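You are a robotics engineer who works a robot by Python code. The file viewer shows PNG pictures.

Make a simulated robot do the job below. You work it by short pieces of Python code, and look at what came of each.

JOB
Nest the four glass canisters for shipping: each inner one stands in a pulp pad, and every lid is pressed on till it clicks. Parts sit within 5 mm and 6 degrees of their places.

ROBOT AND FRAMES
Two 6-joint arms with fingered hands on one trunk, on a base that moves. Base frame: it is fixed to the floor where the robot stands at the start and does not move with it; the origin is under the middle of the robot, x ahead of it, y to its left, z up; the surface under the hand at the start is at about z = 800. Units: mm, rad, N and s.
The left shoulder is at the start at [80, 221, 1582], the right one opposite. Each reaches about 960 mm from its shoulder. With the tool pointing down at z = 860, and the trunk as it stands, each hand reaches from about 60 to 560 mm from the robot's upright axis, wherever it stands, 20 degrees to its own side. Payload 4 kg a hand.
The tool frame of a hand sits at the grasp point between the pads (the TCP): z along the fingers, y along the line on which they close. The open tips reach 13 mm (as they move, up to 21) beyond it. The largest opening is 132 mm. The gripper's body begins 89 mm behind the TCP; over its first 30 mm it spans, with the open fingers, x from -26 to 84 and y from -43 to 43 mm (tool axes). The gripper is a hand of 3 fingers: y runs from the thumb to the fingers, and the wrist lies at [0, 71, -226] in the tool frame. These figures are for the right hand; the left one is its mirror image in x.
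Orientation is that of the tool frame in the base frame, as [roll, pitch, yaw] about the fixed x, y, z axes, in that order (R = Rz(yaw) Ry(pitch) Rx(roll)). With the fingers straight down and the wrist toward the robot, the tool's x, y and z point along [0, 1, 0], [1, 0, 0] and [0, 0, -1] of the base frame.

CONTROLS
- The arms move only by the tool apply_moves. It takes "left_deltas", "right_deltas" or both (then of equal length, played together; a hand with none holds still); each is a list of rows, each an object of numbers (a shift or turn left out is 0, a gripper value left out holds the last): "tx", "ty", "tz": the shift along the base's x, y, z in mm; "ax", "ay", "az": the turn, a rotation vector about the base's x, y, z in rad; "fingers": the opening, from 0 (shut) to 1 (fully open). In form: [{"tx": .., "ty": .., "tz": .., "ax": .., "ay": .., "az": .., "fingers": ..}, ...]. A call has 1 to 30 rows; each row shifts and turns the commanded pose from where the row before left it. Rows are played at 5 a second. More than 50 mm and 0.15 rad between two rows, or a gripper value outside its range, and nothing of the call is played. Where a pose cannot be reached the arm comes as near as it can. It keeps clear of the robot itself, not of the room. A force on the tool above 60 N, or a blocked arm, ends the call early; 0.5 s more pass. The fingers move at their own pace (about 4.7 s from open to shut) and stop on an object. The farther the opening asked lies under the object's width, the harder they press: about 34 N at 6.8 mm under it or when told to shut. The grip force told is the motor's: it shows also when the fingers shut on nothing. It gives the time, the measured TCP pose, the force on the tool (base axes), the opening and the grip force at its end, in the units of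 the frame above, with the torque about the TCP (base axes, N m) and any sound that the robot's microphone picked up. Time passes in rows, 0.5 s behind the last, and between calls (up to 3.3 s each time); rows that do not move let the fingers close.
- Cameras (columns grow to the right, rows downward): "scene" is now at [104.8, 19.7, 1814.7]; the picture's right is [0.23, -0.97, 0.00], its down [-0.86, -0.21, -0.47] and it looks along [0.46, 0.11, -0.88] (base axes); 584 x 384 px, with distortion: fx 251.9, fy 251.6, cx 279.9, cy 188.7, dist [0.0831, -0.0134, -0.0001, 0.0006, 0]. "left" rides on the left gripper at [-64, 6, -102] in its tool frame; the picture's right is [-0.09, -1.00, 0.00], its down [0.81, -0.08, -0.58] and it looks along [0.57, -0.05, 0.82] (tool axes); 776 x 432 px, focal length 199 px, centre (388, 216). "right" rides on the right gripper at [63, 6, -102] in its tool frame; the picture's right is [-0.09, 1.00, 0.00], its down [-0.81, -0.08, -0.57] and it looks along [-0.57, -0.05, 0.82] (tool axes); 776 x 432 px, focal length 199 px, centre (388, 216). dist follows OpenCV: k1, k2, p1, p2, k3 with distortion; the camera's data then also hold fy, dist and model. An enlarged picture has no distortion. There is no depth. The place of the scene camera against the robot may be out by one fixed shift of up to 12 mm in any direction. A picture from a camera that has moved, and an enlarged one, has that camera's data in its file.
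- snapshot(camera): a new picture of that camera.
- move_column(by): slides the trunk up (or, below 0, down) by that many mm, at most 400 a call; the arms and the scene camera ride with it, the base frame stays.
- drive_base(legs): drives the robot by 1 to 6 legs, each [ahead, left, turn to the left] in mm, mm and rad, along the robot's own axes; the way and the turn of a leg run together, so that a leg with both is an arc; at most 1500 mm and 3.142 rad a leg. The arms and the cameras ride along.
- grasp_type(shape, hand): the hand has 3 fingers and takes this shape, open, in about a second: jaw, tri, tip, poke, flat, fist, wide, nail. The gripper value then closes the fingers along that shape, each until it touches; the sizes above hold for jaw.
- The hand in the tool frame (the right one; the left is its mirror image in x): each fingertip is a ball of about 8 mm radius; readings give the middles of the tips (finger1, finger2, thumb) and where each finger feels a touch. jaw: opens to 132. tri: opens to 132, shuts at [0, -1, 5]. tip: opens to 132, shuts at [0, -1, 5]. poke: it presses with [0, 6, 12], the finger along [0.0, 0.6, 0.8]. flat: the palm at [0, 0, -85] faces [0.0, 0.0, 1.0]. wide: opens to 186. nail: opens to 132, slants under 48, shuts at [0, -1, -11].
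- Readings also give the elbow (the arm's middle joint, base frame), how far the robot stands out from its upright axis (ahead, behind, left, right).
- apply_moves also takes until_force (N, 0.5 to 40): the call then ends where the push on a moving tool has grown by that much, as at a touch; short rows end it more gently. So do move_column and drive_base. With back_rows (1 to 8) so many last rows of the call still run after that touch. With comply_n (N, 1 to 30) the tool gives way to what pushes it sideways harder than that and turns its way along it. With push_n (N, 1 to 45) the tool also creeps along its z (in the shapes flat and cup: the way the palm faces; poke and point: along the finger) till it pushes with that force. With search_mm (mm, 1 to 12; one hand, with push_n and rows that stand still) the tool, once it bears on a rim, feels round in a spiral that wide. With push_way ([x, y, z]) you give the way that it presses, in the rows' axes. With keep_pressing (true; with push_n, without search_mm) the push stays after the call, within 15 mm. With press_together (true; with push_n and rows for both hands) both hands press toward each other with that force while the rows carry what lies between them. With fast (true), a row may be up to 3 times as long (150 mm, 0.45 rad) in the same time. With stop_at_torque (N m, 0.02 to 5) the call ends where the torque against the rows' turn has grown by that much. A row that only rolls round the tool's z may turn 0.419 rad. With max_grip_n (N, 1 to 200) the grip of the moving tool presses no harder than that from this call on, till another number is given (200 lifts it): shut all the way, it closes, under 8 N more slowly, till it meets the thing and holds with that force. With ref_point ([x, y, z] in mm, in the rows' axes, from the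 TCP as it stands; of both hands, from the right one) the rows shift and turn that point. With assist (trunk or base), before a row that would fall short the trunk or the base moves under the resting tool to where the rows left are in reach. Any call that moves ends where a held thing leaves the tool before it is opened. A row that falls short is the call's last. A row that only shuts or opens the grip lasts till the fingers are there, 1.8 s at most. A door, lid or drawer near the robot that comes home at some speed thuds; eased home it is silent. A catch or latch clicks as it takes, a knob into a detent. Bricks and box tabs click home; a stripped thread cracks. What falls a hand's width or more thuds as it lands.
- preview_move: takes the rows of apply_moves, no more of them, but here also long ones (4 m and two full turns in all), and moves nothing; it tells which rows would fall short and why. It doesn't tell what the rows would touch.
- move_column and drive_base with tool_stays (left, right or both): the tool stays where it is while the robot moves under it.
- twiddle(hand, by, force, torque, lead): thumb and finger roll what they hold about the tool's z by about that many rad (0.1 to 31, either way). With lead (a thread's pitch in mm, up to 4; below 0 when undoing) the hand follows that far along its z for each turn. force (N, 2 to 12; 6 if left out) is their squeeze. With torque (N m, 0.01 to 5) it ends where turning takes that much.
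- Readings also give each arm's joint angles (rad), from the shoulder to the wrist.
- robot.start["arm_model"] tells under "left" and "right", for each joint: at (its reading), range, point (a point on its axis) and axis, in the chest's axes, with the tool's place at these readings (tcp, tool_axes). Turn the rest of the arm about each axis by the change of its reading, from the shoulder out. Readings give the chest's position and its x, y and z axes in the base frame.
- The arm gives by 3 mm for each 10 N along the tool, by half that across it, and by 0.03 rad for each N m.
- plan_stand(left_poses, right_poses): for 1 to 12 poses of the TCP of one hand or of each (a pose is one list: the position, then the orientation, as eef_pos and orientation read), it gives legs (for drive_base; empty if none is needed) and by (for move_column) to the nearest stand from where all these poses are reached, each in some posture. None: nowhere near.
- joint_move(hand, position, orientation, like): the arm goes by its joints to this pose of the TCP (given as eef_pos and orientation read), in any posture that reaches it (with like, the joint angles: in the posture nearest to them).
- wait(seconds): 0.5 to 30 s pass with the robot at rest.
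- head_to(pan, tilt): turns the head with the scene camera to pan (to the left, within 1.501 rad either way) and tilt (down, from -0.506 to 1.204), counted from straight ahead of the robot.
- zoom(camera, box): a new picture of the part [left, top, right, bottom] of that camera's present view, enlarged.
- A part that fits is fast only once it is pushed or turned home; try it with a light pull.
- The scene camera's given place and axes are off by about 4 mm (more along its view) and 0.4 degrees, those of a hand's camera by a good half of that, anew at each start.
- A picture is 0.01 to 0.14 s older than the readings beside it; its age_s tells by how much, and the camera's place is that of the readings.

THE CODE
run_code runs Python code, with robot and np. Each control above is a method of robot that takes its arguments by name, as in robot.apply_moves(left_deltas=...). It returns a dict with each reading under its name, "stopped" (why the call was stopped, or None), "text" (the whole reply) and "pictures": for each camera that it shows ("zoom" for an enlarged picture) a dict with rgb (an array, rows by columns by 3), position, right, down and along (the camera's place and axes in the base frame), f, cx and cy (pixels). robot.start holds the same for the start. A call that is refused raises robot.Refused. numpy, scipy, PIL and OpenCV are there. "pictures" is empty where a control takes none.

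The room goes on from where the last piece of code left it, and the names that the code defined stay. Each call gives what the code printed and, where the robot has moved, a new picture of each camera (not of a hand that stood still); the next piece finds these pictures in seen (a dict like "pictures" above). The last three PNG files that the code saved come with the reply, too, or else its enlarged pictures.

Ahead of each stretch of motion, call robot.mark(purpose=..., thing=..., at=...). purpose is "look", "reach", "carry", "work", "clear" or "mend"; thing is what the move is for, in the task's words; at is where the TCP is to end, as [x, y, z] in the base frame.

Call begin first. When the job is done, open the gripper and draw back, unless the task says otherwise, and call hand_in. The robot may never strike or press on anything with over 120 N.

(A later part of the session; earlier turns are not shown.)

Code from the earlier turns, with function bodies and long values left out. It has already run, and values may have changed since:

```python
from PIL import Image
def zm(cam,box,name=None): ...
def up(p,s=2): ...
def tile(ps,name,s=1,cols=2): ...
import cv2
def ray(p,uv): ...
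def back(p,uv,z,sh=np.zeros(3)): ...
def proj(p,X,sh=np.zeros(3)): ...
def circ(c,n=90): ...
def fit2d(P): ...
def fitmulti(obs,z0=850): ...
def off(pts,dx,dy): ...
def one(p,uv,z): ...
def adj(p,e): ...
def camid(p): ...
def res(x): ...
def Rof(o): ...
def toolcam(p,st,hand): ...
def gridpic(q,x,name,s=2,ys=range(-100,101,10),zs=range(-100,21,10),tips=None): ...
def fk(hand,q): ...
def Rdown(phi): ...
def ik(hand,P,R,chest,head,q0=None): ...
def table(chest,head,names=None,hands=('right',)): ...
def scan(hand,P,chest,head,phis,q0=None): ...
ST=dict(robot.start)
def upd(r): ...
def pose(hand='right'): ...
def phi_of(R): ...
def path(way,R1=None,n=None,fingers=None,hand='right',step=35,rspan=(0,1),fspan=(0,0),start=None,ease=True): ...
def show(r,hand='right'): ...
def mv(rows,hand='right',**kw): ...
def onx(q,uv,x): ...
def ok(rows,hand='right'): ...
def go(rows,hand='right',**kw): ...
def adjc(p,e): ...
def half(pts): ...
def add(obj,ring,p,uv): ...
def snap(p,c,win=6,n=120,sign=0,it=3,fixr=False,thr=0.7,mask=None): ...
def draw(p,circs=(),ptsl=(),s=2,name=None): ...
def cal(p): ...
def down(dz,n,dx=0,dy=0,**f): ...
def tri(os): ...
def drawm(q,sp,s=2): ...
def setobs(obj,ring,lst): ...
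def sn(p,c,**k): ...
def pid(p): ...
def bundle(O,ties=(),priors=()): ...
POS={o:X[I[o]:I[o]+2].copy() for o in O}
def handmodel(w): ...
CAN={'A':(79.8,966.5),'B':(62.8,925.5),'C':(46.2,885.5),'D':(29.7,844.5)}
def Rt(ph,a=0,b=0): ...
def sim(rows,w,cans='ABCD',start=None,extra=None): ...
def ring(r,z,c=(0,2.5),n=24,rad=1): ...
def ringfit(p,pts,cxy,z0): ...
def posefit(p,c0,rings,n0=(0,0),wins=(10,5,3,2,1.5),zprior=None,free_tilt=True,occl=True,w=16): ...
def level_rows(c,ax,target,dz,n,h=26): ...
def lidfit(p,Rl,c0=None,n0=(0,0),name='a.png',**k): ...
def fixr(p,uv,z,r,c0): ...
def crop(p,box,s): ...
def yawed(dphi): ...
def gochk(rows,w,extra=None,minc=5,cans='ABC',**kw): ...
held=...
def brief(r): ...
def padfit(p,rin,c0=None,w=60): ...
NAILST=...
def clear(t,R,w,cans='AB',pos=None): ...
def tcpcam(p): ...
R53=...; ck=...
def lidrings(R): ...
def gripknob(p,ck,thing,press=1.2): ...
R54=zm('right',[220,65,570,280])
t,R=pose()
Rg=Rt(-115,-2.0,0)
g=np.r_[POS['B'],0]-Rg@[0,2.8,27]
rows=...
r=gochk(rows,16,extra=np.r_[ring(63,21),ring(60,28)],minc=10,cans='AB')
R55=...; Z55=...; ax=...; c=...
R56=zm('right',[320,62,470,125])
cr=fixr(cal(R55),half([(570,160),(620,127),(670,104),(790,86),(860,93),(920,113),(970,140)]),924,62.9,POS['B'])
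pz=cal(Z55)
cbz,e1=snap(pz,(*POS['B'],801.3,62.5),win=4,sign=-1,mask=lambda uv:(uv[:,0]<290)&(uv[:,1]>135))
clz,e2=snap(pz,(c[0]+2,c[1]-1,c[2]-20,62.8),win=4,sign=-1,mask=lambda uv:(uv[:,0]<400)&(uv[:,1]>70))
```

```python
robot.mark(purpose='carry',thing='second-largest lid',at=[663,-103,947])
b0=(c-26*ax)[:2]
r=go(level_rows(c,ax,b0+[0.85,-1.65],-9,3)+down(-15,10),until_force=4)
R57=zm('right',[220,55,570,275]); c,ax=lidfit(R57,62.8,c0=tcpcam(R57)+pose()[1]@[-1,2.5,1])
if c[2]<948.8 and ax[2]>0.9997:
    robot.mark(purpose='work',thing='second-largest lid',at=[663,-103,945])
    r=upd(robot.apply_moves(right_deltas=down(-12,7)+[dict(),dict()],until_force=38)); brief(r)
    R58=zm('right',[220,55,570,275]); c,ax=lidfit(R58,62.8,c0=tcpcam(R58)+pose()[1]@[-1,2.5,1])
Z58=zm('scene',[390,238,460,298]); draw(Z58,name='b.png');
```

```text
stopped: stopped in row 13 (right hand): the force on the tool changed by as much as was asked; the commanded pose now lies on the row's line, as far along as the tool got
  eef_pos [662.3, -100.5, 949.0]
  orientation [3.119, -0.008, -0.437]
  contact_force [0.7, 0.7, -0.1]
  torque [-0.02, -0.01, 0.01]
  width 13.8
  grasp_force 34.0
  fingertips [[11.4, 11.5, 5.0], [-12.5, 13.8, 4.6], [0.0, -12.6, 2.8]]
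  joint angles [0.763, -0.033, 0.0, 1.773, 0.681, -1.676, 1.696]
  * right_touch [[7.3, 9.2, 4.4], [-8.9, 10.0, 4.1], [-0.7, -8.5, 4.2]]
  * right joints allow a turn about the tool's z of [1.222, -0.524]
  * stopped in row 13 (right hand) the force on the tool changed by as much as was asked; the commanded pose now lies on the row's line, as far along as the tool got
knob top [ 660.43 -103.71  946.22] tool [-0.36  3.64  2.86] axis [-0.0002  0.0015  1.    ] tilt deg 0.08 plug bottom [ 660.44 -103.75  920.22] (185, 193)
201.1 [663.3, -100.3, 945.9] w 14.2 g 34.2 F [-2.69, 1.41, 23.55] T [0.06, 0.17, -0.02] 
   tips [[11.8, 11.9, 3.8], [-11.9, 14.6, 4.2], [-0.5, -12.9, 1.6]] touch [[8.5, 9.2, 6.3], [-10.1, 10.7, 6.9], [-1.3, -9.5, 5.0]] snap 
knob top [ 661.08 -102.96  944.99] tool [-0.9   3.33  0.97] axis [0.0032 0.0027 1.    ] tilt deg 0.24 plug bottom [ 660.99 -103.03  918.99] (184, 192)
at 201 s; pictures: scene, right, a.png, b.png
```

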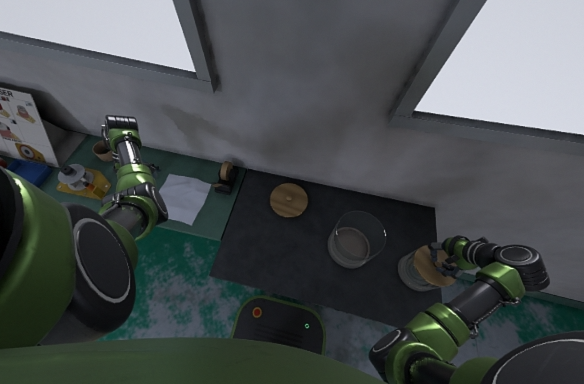

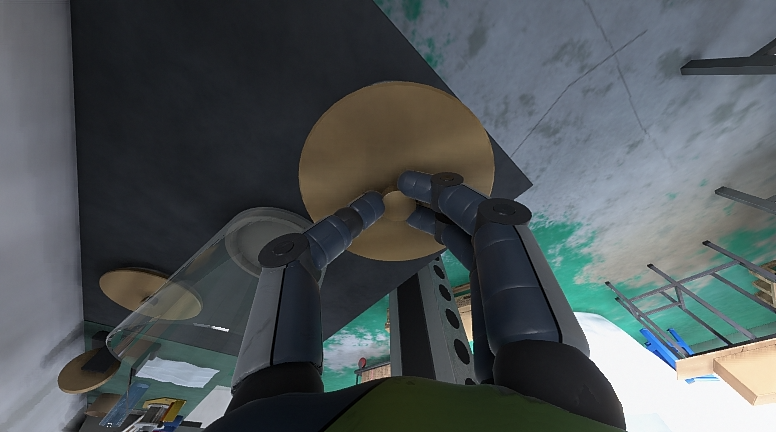

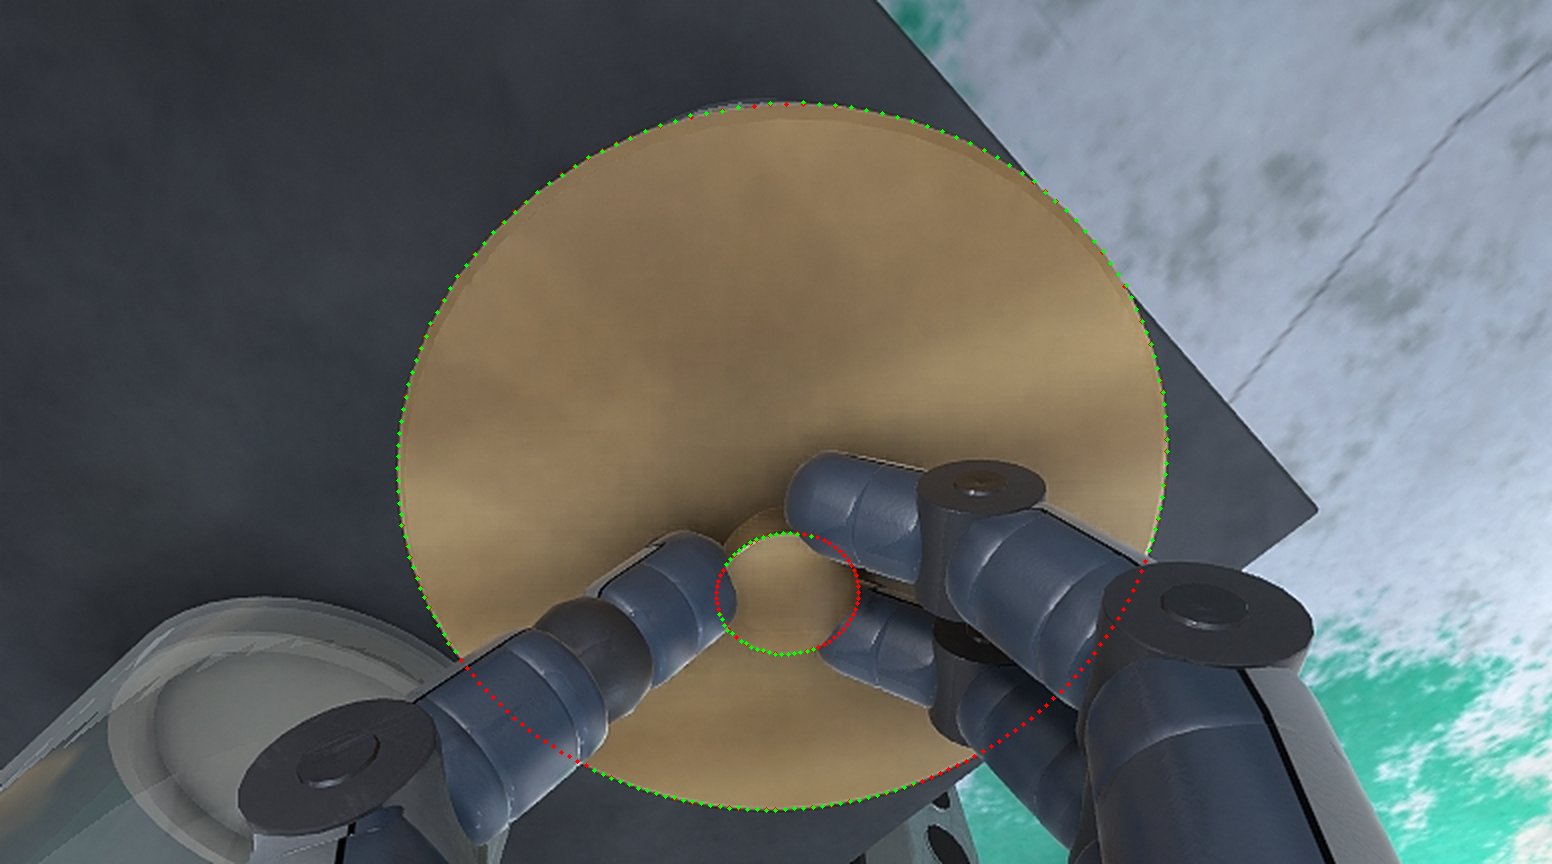

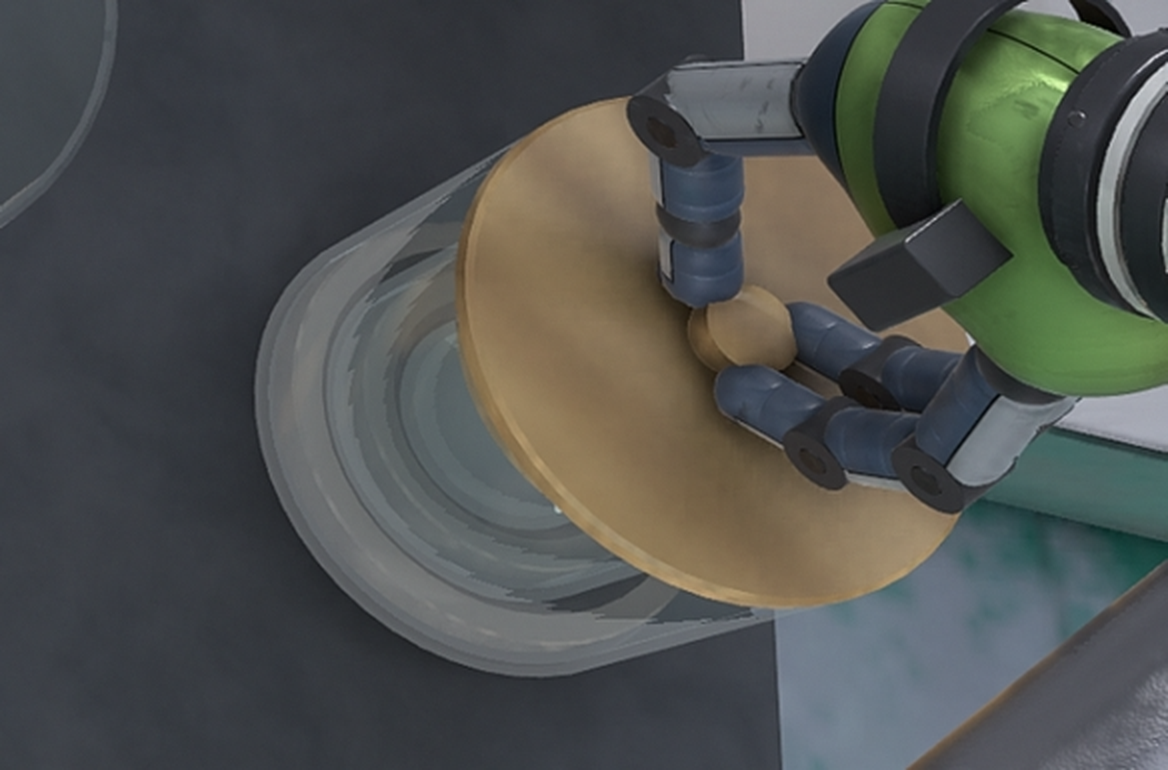

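```python
print(POS); print(CAN)
print(pose())
print({k:v for k,v in ST.items() if k not in('pictures','text','arm_model')})
```

```text
{'A': array([607., 137.]), 'C': array([477.3,  68.4]), 'D': array([502.484 , 547.7617]), 'B': array([ 660.7, -103.4]), 'LB': array([371.5129, 444.6947]), 'LA': array([643.6657, 432.9687]), 'PD': array([519.8874, -84.7849]), 'LD': array([653.5413,  16.6701]), 'PC': array([781.8065, -33.6   ]), 'LC': array([755.7765, 223.5174]), 'PB': array([436.7697, 292.1639])}
{'A': (79.8, 966.5), 'B': (62.8, 925.5), 'C': (46.2, 885.5), 'D': (29.7, 844.5)}
(array([ 663.3, -100.3,  945.9]), array([[ 0.9064, -0.4224,  0.0013],
       [-0.4223, -0.9062, -0.0233],
       [ 0.011 ,  0.0206, -0.9997]]))
{'stopped': None, 'time_s': 201.1, 'left_eef_pos': [344.9, 875.5, 936.6], 'left_orientation': [-3.141, 0.004, 1.93], 'left_contact_force': [-0.1, 0.4, 0.0], 'left_torque': [0.01, -0.01, 0.0], 'left_width': 131.9, 'left_grasp_force': 0.1, 'left_shape': 'jaw', 'left_fingertips': [[-11.5, 73.9, 4.8], [11.5, 74.3, 5.1], [-0.3, -74.9, 3.5]], 'left_joint angles': [0.71, 0.567, 0.0, 0.902, -0.476, -1.991, -0.791], 'left_elbow': [249.7, 602.8, 1236.9], 'right_eef_pos': [663.3, -100.3, 945.9], 'right_orientation': [3.121, -0.011, -0.436], 'right_contact_force': [-2.7, 1.4, 24.0], 'right_torque': [0.06, 0.17, -0.02], 'right_width': 14.2, 'right_grasp_force': 34.2, 'right_shape': 'jaw', 'right_fingertips': [[11.8, 11.9, 3.8], [-11.9, 14.6, 4.2], [-0.5, -12.9, 1.6]], 'right_joint angles': [0.764, -0.028, 0.0, 1.756, 0.682, -1.669, 1.688], 'right_elbow': [316.3, -29.2, 1156.7], 'trunk travel left (down, up)': [-784.0, 56.0], 'robot x, y, heading': [141.1, 160.3, 0.356], 'stands out': [580.0, 290.0, 651.0, 541.0], 'chest position': [139.0, 166.6, 1531.7], 'chest axes': [[0.9365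, 0.3506, -0.0004], [-0.3506, 0.9365, -0.0027], [-0.0006, 0.0027, 1.0]], 'head pan, tilt': [0.236, 1.073], 'right hand out of reach, approached as far as the arm can': 'row 1 (row 1: joint 5 at its end (1 is at the shoulder); short by 7.0 mm and 0.017 rad)', "right joints allow a turn about the tool's z of": [1.222, -0.524], 'stopped in row 11 (right hand)': "the force on the tool changed by as much as was asked; the commanded pose now lies on the row's line, as far along as the tool got", 'left_mean force': [-0.05, -0.18, -0.41], 'right_mean force': [-2.69, 1.41, 23.55], 'right_touch': [[8.5, 9.2, 6.3], [-10.1, 10.7, 6.9], [-1.3, -9.5, 5.0]], 'stopped in row 7 (right hand)': "the force on the tool changed by as much as was asked; the commanded pose now lies on the row's line, as far along as the tool got", 'stopped in row 17 (right hand)': "the force on the tool changed by as much as was asked; the commanded pose now lies on the row's line, as far along as the tool got", 'stopped in row 10 (right hand)': "the force on the tool changed by as much as was asked; the commanded pose now lies on the row's line, as far along as the tool got", 'heard': 'snap', 'stopped in row 12 (right hand)': "the force on the tool changed by as much as was asked; the commanded pose now lies on the row's line, as far along as the tool got", 'stopped in row 14 (right hand)': "the force on the tool changed by as much as was asked; the commanded pose now lies on the row's line, as far along as the tool got", 'stopped in row 3 (right hand)': 'the held thing left the tool; the commanded pose is now the measured one', 'stopped in row 9 (right hand)': "the force on the tool changed by as much as was asked; the commanded pose now lies on the row's line, as far along as the tool got", 'stopped in row 13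 (right hand)': "the force on the tool changed by as much as was asked; the commanded pose now lies on the row's line, as far along as the tool got"}
at 201 s; pictures: none, as the robot has not moved
```

```python
robot.mark(purpose='carry',thing='second-largest canister (with the nest inside)',at=[609,139,1135])
r=mv(down(12,3)+down(24,4)+[dict(),dict()]); brief(r); print(held(r))
p=zm('scene',[370,218,480,308],'a.png')
p2=zm('right',[220,55,570,275],'b.png')
```

```text
stopped: None
  eef_pos [662.9, -102.0, 972.1]
  orientation [3.117, -0.008, -0.436]
  contact_force [-0.6, -0.1, -1.4]
  torque [-0.02, 0.01, 0.02]
  width 13.5
  grasp_force 33.7
  fingertips [[11.4, 12.3, 5.3], [-11.5, 14.9, 5.5], [-0.5, -12.9, 1.6]]
  joint angles [0.764, -0.03, 0.0, 1.838, 0.686, -1.73, 1.74]
  * left_mean force [0.29, 0.06, 0.2]
  * right_mean force [-0.56, 0.09, -0.15]
  * right_touch [[8.4, 8.7, 4.1], [-8.2, 11.5, 5.6], [-0.3, -7.9, 4.2]]
  * right joints allow a turn about the tool's z of [1.222, -0.349]
  * heard pop
203.0 [662.9, -102.0, 972.1] w 13.5 g 33.7 F [-0.56, 0.09, -0.15] T [-0.02, 0.01, 0.02] 
   tips [[11.4, 12.3, 5.3], [-11.5, 14.9, 5.5], [-0.5, -12.9, 1.6]] touch [[8.4, 8.7, 4.1], [-8.2, 11.5, 5.6], [-0.3, -7.9, 4.2]] pop 
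True
at 203 s; pictures: scene, right, a.png, b.png
```

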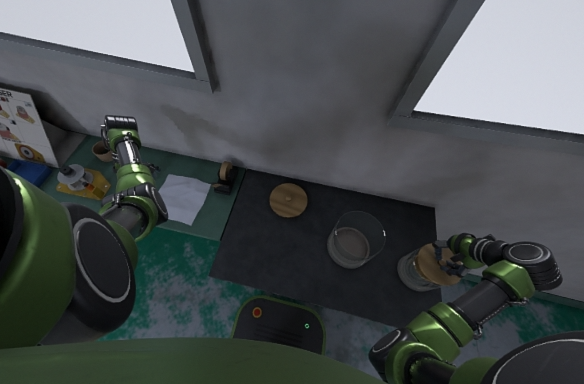

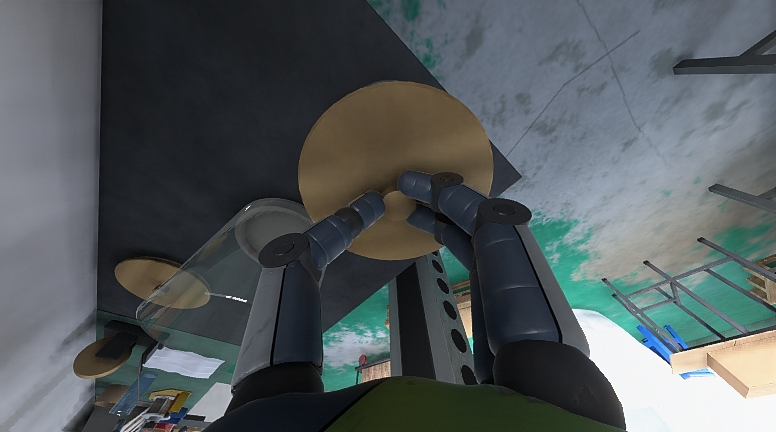

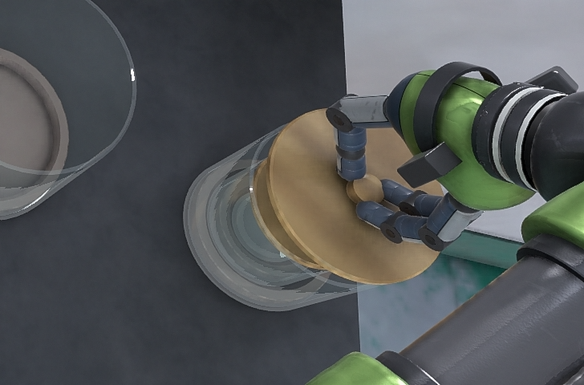

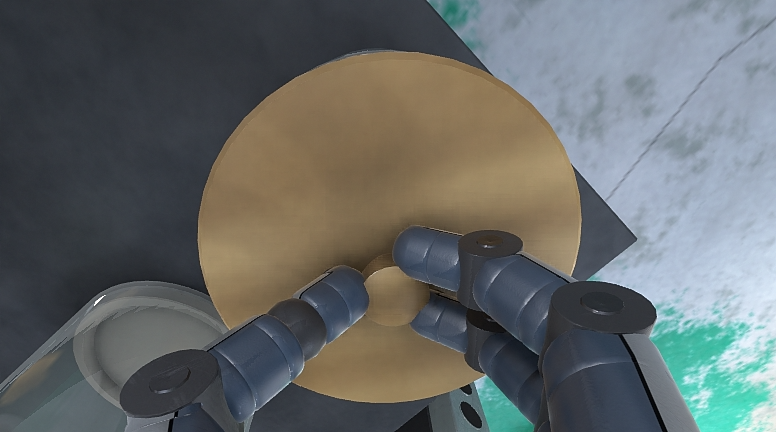

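```python
ps=zm('scene',[390,238,470,298],'b.png')
c,ax=lidfit(p2,62.8,c0=tcpcam(p2)+pose()[1]@[0,3,1],w=14)
```

```text
knob top [ 659.37 -101.97  970.68] tool [-3.22  1.42  1.43] axis [-0.0143 -0.0099  0.9998] tilt deg 1.0 plug bottom [ 659.75 -101.71  944.68] (189, 195)
at 203 s; pictures: b.png, a.png
```

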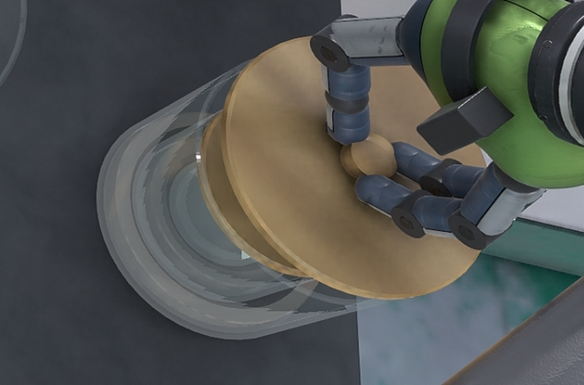

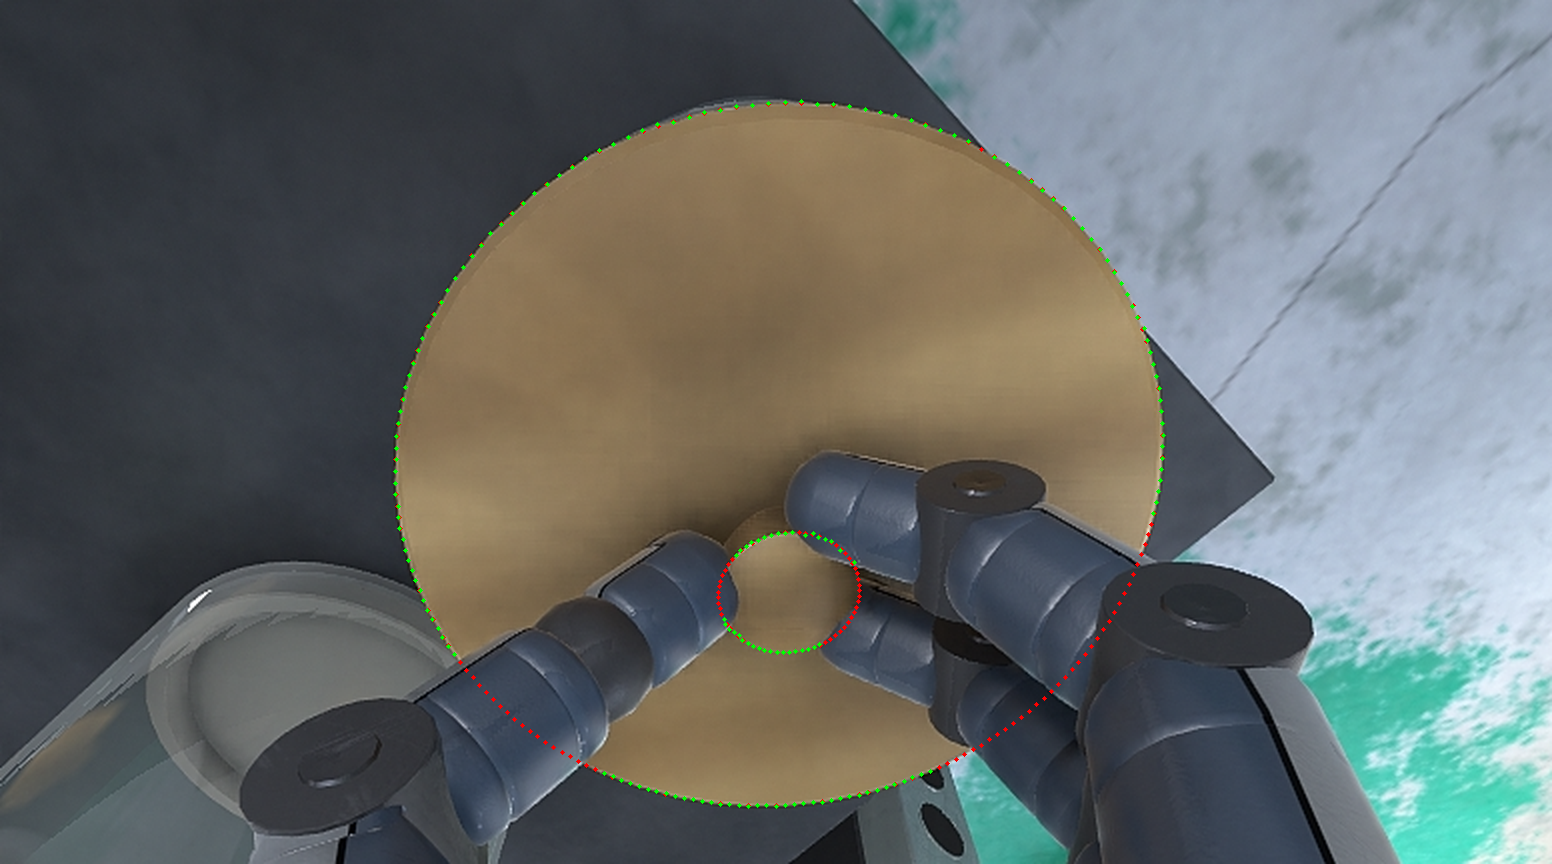

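```python
cb,eb=snap(cal(ps),(660.7,-103.4,801.3,62.9),win=8,sign=-1,mask=lambda uv:(uv[:,0]<290)&(uv[:,1]>135)&((uv[:,0]<150)|(uv[:,1]>280)))
cl,el=snap(cal(ps),(659.7,-101.8,950.7,62.8),win=5,sign=0,mask=lambda uv:(uv[:,0]<400)&(uv[:,1]>70))
print(cb.round(2),len(eb),cl.round(2),len(el))
print(fixr(cal(ps),eb,801.3,62.9,cb[:2]), fixr(cal(ps),el,950.7,62.8,cl[:2]))
draw(cal(ps),[(660.7,-103.4,925.5,62.9)],[eb,el],name='a.png')
pa=zm('scene',[335,205,400,250],'b.png')
pr=zm('right',[120,190,320,350],'c.png')
```

```text
[ 662.48 -104.51  801.3    63.22] 56 [ 661.45 -104.38  950.7    62.74] 47
(array([ 662.11, -104.35]), np.float64(0.19)) (array([ 661.51, -104.41]), np.float64(0.1))
at 203 s; pictures: a.png, b.png, c.png
```

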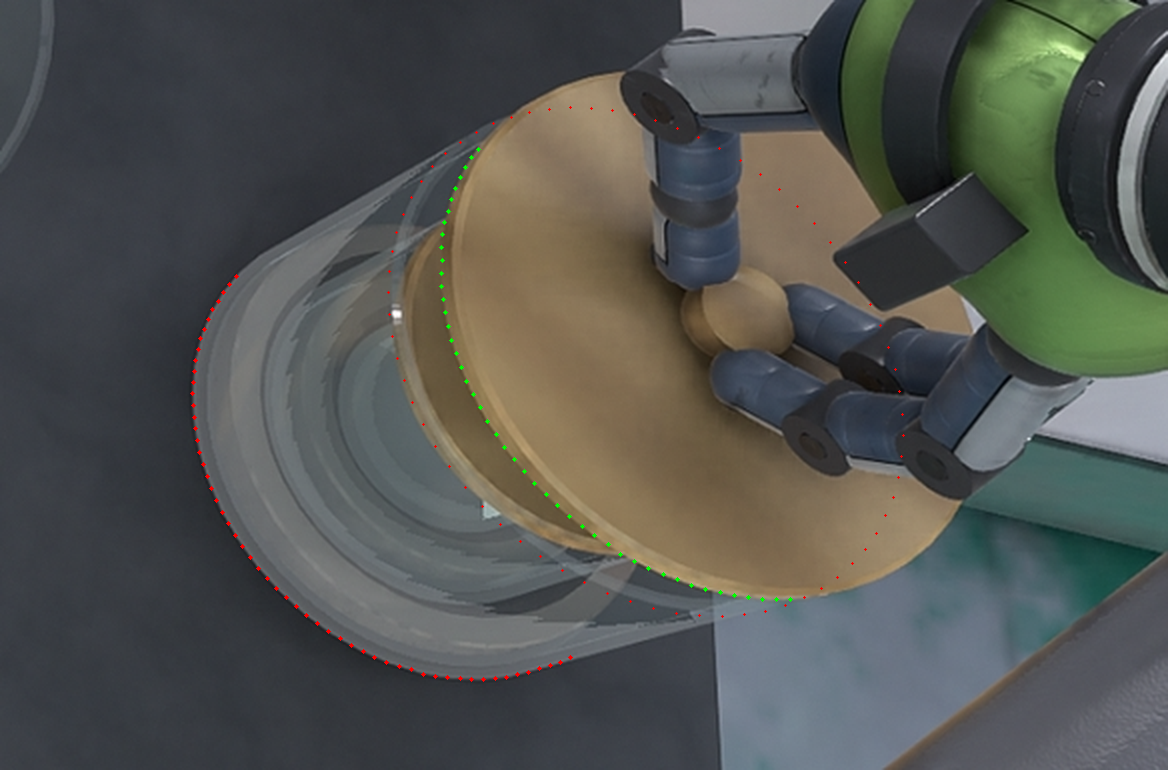

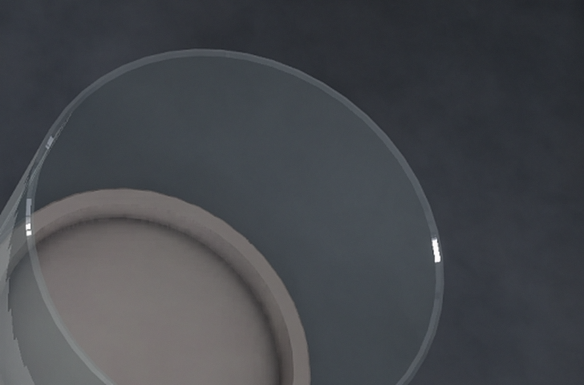

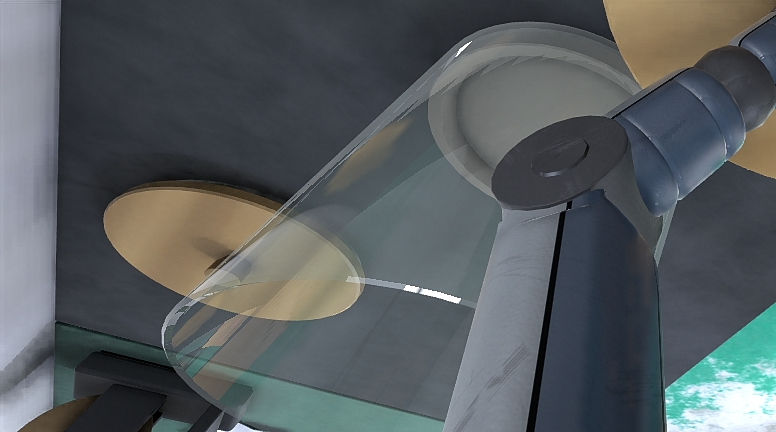

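```python
robot.mark(purpose='mend',thing='lid of the second-largest canister',at=[663,-102,946])
rows=level_rows(c,ax,(660.5,-102.2),-16,4)+down(-12,8)
r=go(rows,until_force=4); brief(r)
pl=zm('right',[220,55,570,275])
c,ax=lidfit(pl,62.8,c0=tcpcam(pl)+pose()[1]@[-3,1.5,1],w=14,name=None)
```

```text
stopped: stopped in row 12 (right hand): the force on the tool changed by as much as was asked; the commanded pose now lies on the row's line, as far along as the tool got
  eef_pos [663.0, -101.2, 949.6]
  orientation [3.101, 0.003, -0.436]
  contact_force [-1.2, 2.0, -0.8]
  torque [0.04, 0.04, -0.01]
  width 13.5
  grasp_force 33.9
  fingertips [[11.4, 12.3, 5.3], [-11.5, 14.9, 5.5], [-0.5, -12.9, 1.6]]
  joint angles [0.754, -0.023, 0.0, 1.766, 0.665, -1.682, 1.71]
  * right_touch [[8.0, 9.6, 4.7], [-9.0, 11.1, 4.9], [-0.4, -8.1, 4.0]]
  * right joints allow a turn about the tool's z of [1.222, -0.524]
  * stopped in row 12 (right hand) the force on the tool changed by as much as was asked; the commanded pose now lies on the row's line, as far along as the tool got
205.8 [663.0, -101.2, 949.6] w 13.5 g 33.9 F [-1.2, 2.0, -0.8] T [0.04, 0.04, -0.01] 
   tips [[11.4, 12.3, 5.3], [-11.5, 14.9, 5.5], [-0.5, -12.9, 1.6]] touch [[8.0, 9.6, 4.7], [-9.0, 11.1, 4.9], [-0.4, -8.1, 4.0]]  stopped in row 12 (right hand): the force on the tool changed by as much as was asked; the commanded pose now lies on the row's line, as far along as the tool got
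knob top [ 660.77 -104.77  946.22] tool [-0.5   4.04  3.54] axis [ 0.0029 -0.0034  1.    ] tilt deg 0.26 plug bottom [ 660.69 -104.68  920.22] (188, 191)
at 206 s; pictures: scene, right, 331_zoom.png
```

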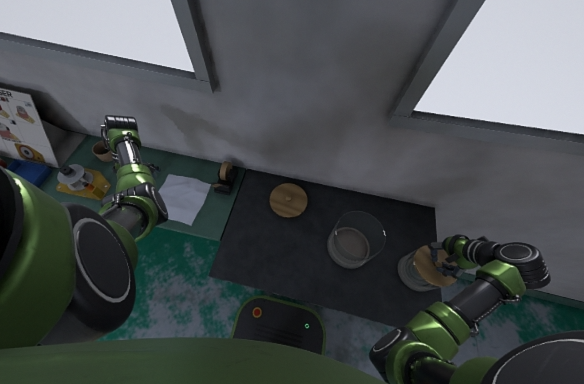

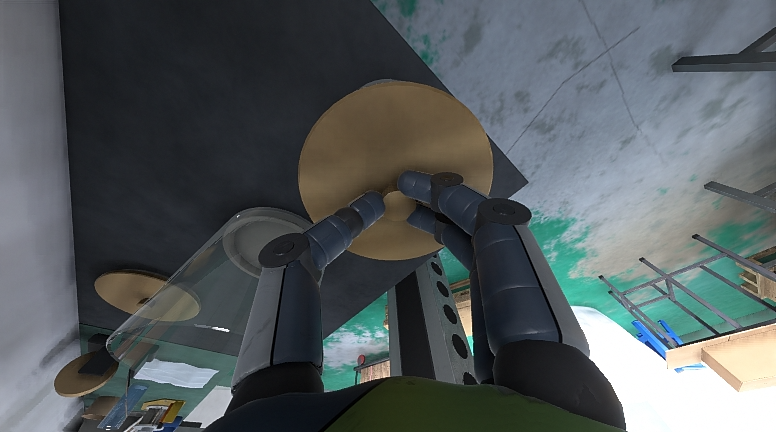

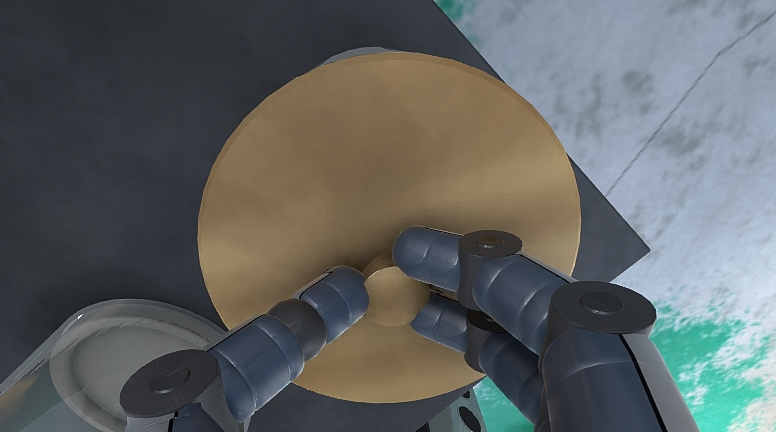

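```python
robot.mark(purpose='work',thing='lid of the second-largest canister',at=[663,-101,945])
r=mv(down(-15,8)+[dict(),dict()],until_force=40); brief(r)
pl=zm('right',[220,55,570,275])
c,ax=lidfit(pl,62.8,c0=tcpcam(pl)+pose()[1]@[-1,3,1],w=14,name=None)
ps=zm('scene',[390,238,470,298],'b.png')
```

```text
stopped: None
  eef_pos [663.1, -100.1, 946.4]
  orientation [3.102, -0.004, -0.436]
  contact_force [-4.9, 1.9, 30.9]
  torque [-0.01, 0.16, -0.01]
  width 14.9
  grasp_force 34.1
  fingertips [[12.5, 11.8, 4.0], [-12.3, 16.5, 4.4], [0.3, -11.7, 2.3]]
  joint angles [0.75, -0.017, 0.0, 1.747, 0.663, -1.669, 1.702]
  * left_mean force [-0.09, -0.13, 0.16]
  * right_mean force [-5.99, 1.6, 29.84]
  * right_touch [[7.9, 10.0, 7.5], [-10.5, 12.6, 6.2], [-0.6, -9.2, 6.4]]
  * right joints allow a turn about the tool's z of [1.222, -0.524]
  * heard snap
208.0 [663.1, -100.1, 946.4] w 14.9 g 34.1 F [-5.99, 1.6, 29.84] T [-0.01, 0.16, -0.01] 
   tips [[12.5, 11.8, 4.0], [-12.3, 16.5, 4.4], [0.3, -11.7, 2.3]] touch [[7.9, 10.0, 7.5], [-10.5, 12.6, 6.2], [-0.6, -9.2, 6.4]] snap 
knob top [ 660.74 -104.12  945.43] tool [-0.44  4.6   1.15] axis [ 0.0009 -0.      1.    ] tilt deg 0.05 plug bottom [ 660.72 -104.12  919.43] (186, 190)
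at 208 s; pictures: scene, b.png
```

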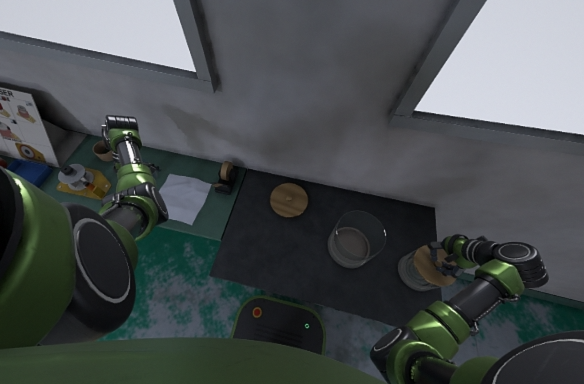

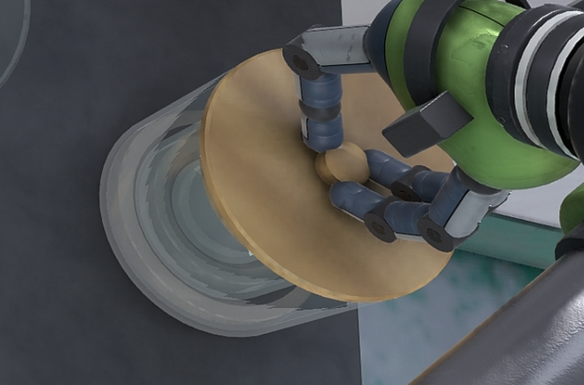

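```python
robot.mark(purpose='work',thing='lid of the second-largest canister (light pull check)',at=[663,-101,956])
def q(rows,**k):
    r=upd(robot.apply_moves(right_deltas=rows,**k)); print(r['time_s'],r['right_eef_pos'],'F',r.get('right_mean force',r['right_contact_force']),'T',r['right_torque'],'w',r['right_width'],r.get('heard',''),r['stopped'] or ''); return r
r=q(down(13,4))
Fz=[]
for i in range(10):
    r=q([dict(tz=1.3),dict(),dict()]); Fz.append(r['right_mean force'][2])
    if r.get('heard'): break
    if len(Fz)>2 and Fz[-1]<-5 and Fz[-1]>Fz[-2]-0.5: break
brief(r)
ps=zm('scene',[390,238,470,298],'b.png')
```

```text
209.1 [663.0, -100.4, 946.7] F [-1.4, 3.3, 0.8] T [-0.02, -0.01, 0.02] w 14.7  
209.8 [663.0, -100.6, 946.8] F [-0.92, 2.25, -2.25] T [-0.01, -0.01, 0.02] w 14.6  
210.6 [662.5, -101.9, 947.2] F [-0.42, 1.58, -5.21] T [-0.01, 0.02, -0.01] w 14.1  
211.5 [663.0, -102.1, 948.0] F [0.0, 0.07, -1.5] T [0.05, -0.01, 0.02] w 14.1 pop 
211.5 [663.0, -102.1, 948.0] w 14.1 g 34.3 F [0.0, 0.07, -1.5] T [0.05, -0.01, 0.02] 
   tips [[12.9, 11.5, 5.1], [-11.7, 15.7, 5.0], [0.3, -11.7, 2.3]] touch [[7.8, 9.3, 3.6], [-9.1, 11.1, 5.6], [0.3, -7.9, 3.6]] pop
at 211 s; pictures: scene, right, b.png
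```

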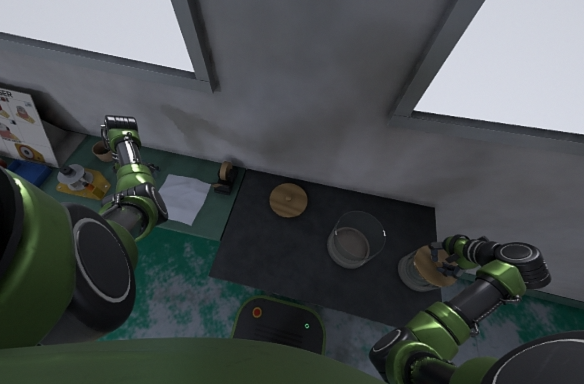

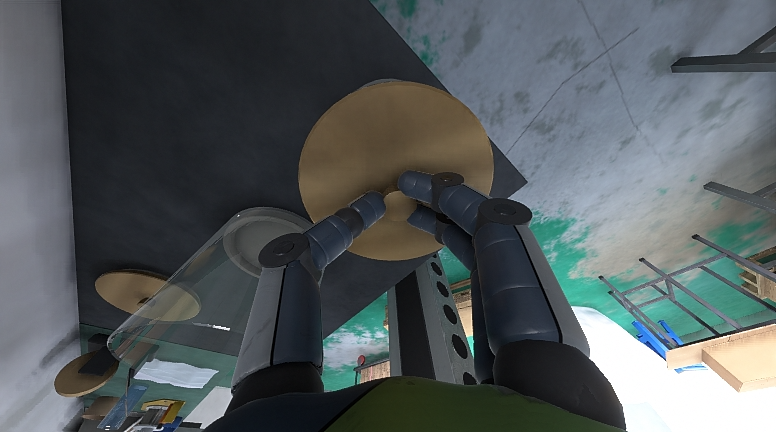

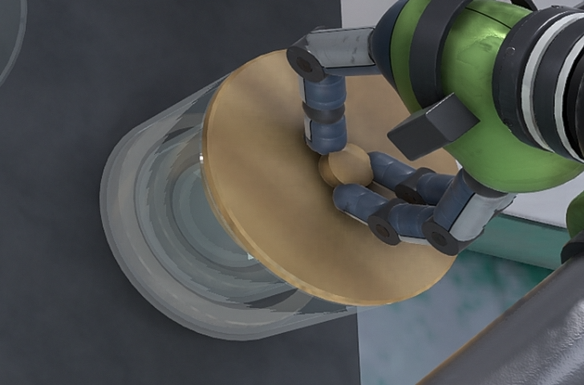

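```python
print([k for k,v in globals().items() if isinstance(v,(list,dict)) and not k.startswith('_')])
pS=cal(seen['scene'])
t,R=pose(); print(phi_of(R))
rows=path([[663,-102,972],[700,-45,978],[745,25,930],[753,36,880],[753,36,840]],R,n=13)
load=np.r_[ring(62.8,21),ring(62.8,14),ring(59,27)]
print(sim(rows[1:],17,'AB',start=(t+[rows[0]['tx'],rows[0]['ty'],rows[0]['tz']],R),extra=load))
print(robot.preview_move(right_deltas=rows+down(-14,2))['text'])
print([ {k:round(v,1) for k,v in r_.items() if k[0]=='t'} for r_ in rows])
```

```text
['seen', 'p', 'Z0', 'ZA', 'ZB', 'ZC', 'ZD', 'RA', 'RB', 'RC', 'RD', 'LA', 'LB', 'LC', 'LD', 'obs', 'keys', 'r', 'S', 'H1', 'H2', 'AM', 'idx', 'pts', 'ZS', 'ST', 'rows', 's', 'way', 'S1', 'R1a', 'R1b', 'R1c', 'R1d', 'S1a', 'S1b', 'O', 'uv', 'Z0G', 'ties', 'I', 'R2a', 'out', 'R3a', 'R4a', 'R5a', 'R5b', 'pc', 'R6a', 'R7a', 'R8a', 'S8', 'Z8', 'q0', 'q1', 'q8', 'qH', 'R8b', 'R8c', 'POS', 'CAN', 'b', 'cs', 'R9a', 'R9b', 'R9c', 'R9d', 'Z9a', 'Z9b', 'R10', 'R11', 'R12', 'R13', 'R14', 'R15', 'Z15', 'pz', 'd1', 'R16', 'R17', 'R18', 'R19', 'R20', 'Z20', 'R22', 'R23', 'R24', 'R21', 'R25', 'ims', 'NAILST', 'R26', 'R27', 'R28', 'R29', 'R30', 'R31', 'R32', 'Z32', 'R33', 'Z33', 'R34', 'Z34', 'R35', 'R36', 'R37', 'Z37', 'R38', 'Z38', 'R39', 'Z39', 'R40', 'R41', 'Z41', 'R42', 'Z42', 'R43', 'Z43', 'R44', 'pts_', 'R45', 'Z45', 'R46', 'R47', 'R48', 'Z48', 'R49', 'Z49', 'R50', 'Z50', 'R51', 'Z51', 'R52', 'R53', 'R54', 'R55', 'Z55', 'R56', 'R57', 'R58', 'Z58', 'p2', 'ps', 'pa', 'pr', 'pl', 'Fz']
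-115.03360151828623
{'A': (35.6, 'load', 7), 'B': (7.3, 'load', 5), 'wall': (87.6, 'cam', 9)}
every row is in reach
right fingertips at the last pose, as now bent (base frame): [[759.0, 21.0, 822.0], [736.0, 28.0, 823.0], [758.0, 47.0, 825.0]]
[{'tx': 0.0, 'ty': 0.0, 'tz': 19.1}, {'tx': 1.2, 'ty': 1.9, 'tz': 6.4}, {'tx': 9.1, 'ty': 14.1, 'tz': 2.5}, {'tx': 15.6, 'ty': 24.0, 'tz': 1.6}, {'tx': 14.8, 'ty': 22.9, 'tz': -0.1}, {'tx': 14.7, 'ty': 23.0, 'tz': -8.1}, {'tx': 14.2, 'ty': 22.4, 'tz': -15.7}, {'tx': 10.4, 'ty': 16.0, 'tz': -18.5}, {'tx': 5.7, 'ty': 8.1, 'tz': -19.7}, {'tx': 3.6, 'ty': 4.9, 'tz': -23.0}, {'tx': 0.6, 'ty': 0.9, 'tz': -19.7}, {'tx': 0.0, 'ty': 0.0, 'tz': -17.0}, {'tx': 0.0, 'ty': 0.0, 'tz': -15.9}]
at 211 s; pictures: scene
```

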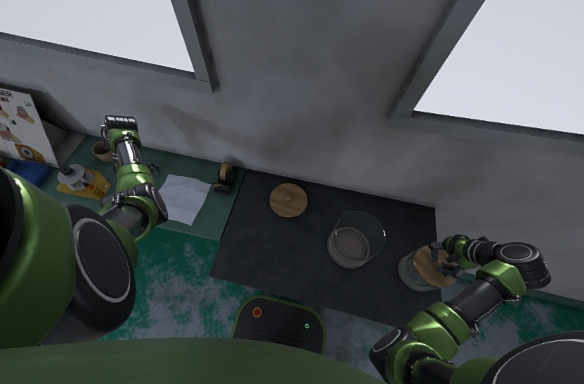

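```python
print({k:v for k,v in NAILST.items() if 'right' in k})
def im(n): 
    x=globals()[n]; a=cv2.resize(x['rgb'],(520,290)).copy(); cv2.putText(a,n,(5,20),0,0.7,(255,255,0),2); return a
names=['R14','R15','Z15','R16','R17','R18','R19','R20','Z20','R21','R22','R23','R24','R25','R26']
Image.fromarray(np.vstack([np.hstack([im(n) for n in names[i:i+3]]) for i in range(0,15,3)])).save('a.png')
import os; print(sorted(os.listdir('.'))[:10], len(os.listdir('.')))
```

```text
{'right_eef_pos': [779.9, -35.3, 830.1], 'right_orientation': [3.14, 0.0, -0.348], 'right_contact_force': [-0.2, -0.1, -0.1], 'right_torque': [-0.04, 0.0, 0.01], 'right_width': 62.0, 'right_grasp_force': 0.1, 'right_shape': 'nail', 'right_fingertips': [[11.6, 37.6, -0.5], [-12.2, 38.0, -0.8], [0.5, -38.0, -2.4]], 'right_joint angles': [0.545, 0.311, 0.0, 0.988, 0.731, -1.258, 1.511], 'right_elbow': [440.8, -44.6, 1184.6], 'right hand out of reach, approached as far as the arm can': 'row 1 (row 1: joint 5 at its end (1 is at the shoulder); short by 7.0 mm and 0.017 rad)', "right joints allow a turn about the tool's z of": [1.047, -1.047], 'stopped in row 11 (right hand)': "the force on the tool changed by as much as was asked; the commanded pose now lies on the row's line, as far along as the tool got", 'right_mean force': [0.16, 0.0, 0.26], 'right_touch': [[16.2, 46.5, 9.4], [-16.0, 47.8, 10.2], [1.0, -48.6, 10.9]], 'stopped in row 7 (right hand)': "the force on the tool changed by as much as was asked; the commanded pose now lies on the row's line, as far along as the tool got", 'stopped in row 17 (right hand)': "the force on the tool changed by as much as was asked; the commanded pose now lies on the row's line, as far along as the tool got", 'stopped in row 10 (right hand)': "the force on the tool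 changed by as much as was asked; the commanded pose now lies on the row's line, as far along as the tool got", 'stopped in row 12 (right hand)': "the force on the tool changed by as much as was asked; the commanded pose now lies on the row's line, as far along as the tool got", 'stopped in row 14 (right hand)': "the force on the tool changed by as much as was asked; the commanded pose now lies on the row's line, as far along as the tool got", 'stopped in row 3 (right hand)': 'the held thing left the tool; the commanded pose is now the measured one'}
['.link', '.mark', '.new', '.shown', 'a.png', 'b.png', 'c.png', 'g.png', 'g0.png', 'g1.png'] 18
at 211 s; pictures: a.png
```

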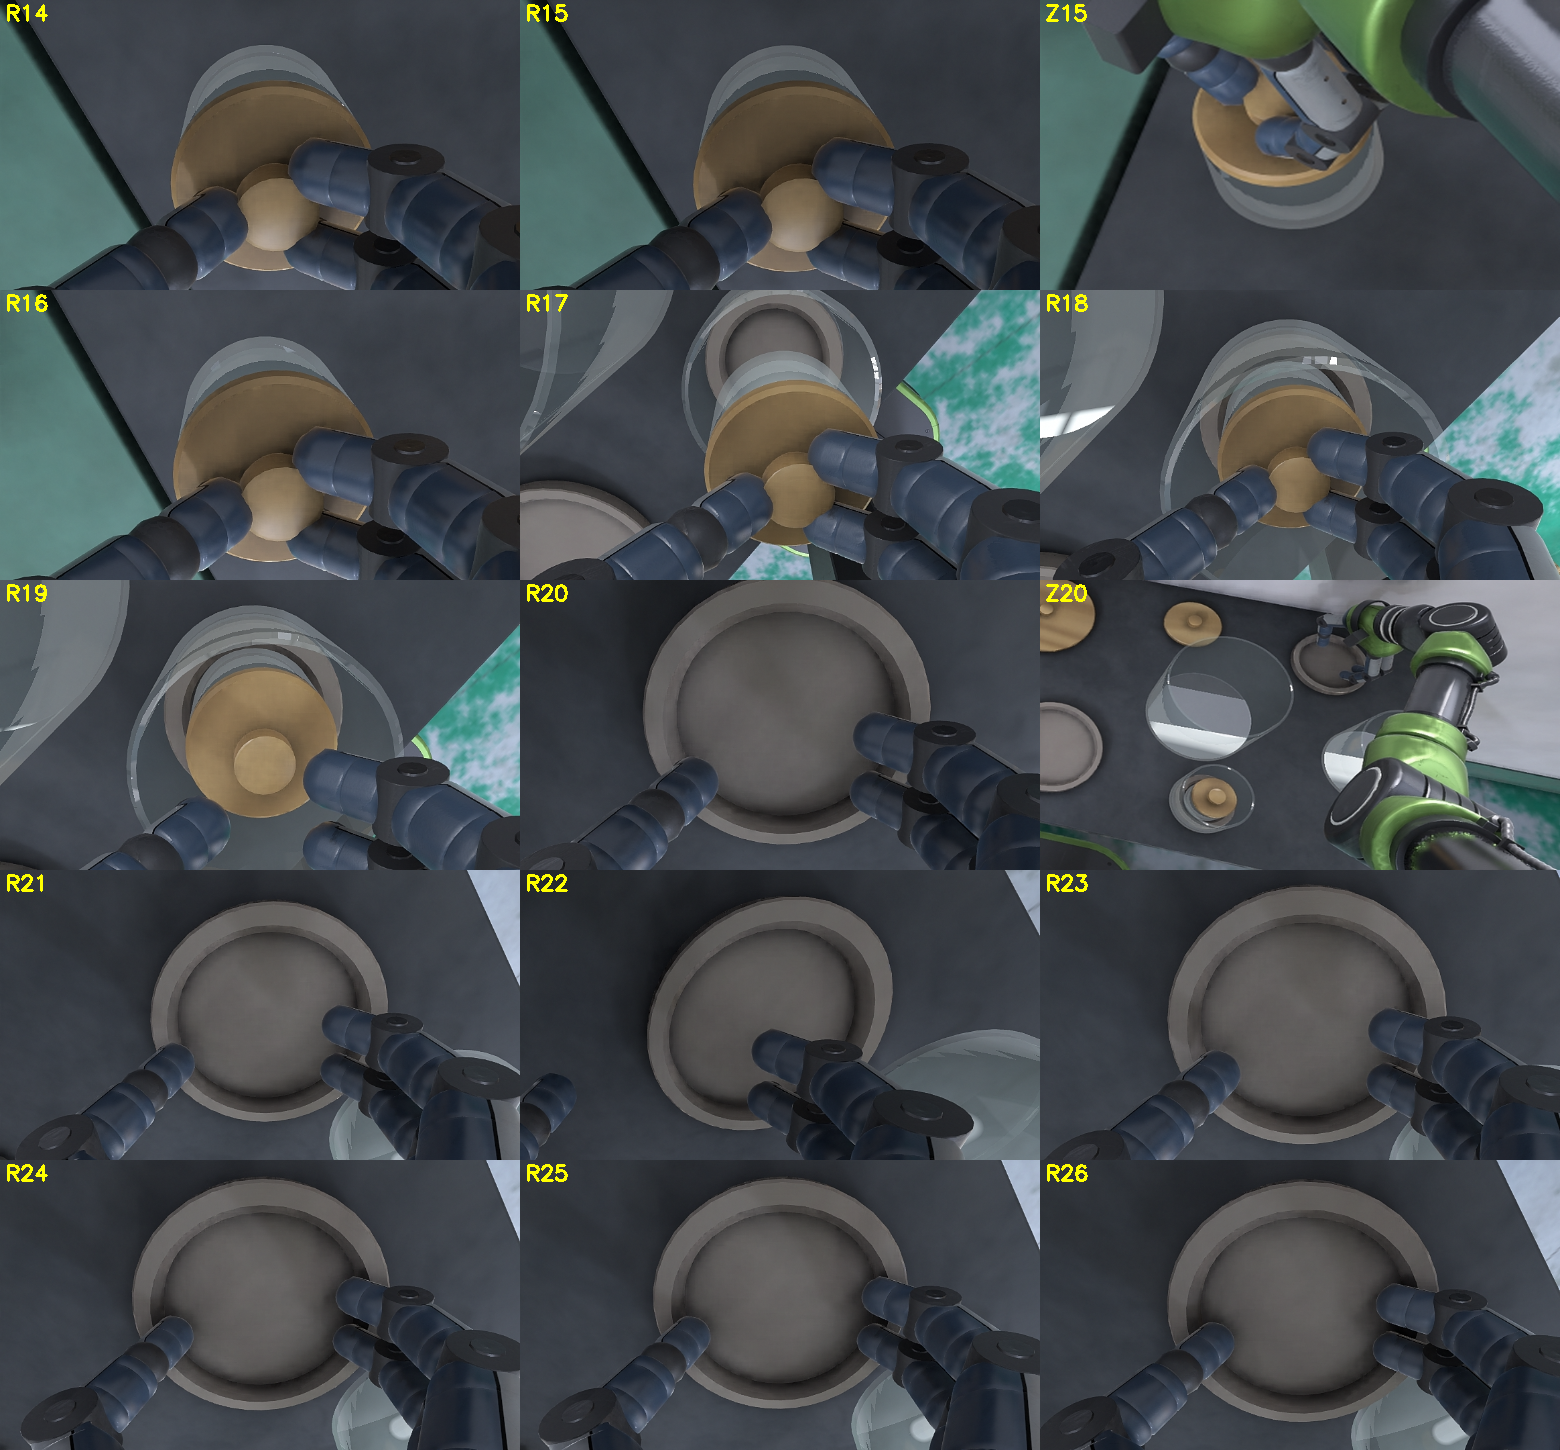

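```python
t,R=pose()
robot.mark(purpose='mend',thing='lid of the second-largest canister (laid aside)',at=[753,36,828])
rows=path([[663,-102,974],[700,-45,980],[746,26,936],[753,36,885],[753,36,838]],R,n=11)
print(sim(rows[1:],17,'AB',start=(t+[rows[0]['tx'],rows[0]['ty'],rows[0]['tz']],R),extra=load))
r=go(rows)
if r and not r['stopped'] and held(r):
    r=mv(down(-14,6),until_force=3); brief(r)
```

```text
{'A': (35.7, 'load', 6), 'B': (9.8, 'load', 4), 'wall': (87.6, 'cam', 7)}
stopped: None
  eef_pos [753.1, 35.9, 837.9]
  orientation [3.101, 0.004, -0.437]
  contact_force [-0.5, -0.4, -0.6]
  torque [-0.04, -0.04, -0.01]
  width 14.1
  grasp_force 33.9
  fingertips [[12.9, 11.5, 5.1], [-11.7, 15.7, 5.0], [0.3, -11.7, 2.3]]
  joint angles [0.37, 0.18, 0.0, 1.203, 0.654, -1.164, 1.796]
  * right_touch [[8.1, 9.4, 3.7], [-8.7, 11.1, 4.5], [-0.5, -8.5, 3.4]]
  * right joints allow a turn about the tool's z of [0.873, -5.061]
stopped: stopped in row 6 (right hand): the force on the tool changed by as much as was asked; the commanded pose now lies on the row's line, as far along as the tool got
  eef_pos [755.4, 36.6, 827.0]
  orientation [3.101, 0.002, -0.437]
  contact_force [0.4, 0.1, -0.6]
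  torque [-0.02, -0.03, 0.02]
  width 14.1
  grasp_force 34.2
  fingertips [[12.9, 11.5, 5.1], [-11.7, 15.7, 5.0], [0.3, -11.7, 2.3]]
  joint angles [0.368, 0.192, 0.0, 1.15, 0.665, -1.133, 1.772]
  * right_touch [[7.9, 9.4, 3.5], [-9.2, 11.2, 4.7], [-0.4, -6.6, 2.9]]
  * right joints allow a turn about the tool's z of [0.873, -5.061]
  * stopped in row 6 (right hand) the force on the tool changed by as much as was asked; the commanded pose now lies on the row's line, as far along as the tool got
216.0 [755.4, 36.6, 827.0] w 14.1 g 34.2 F [0.4, 0.1, -0.6] T [-0.02, -0.03, 0.02] 
   tips [[12.9, 11.5, 5.1], [-11.7, 15.7, 5.0], [0.3, -11.7, 2.3]] touch [[7.9, 9.4, 3.5], [-9.2, 11.2, 4.7], [-0.4, -6.6, 2.9]]  stopped in row 6 (right hand): the force on the tool changed by as much as was asked; the commanded pose now lies on the row's line, as far along as the tool got
at 216 s; pictures: scene, right
```

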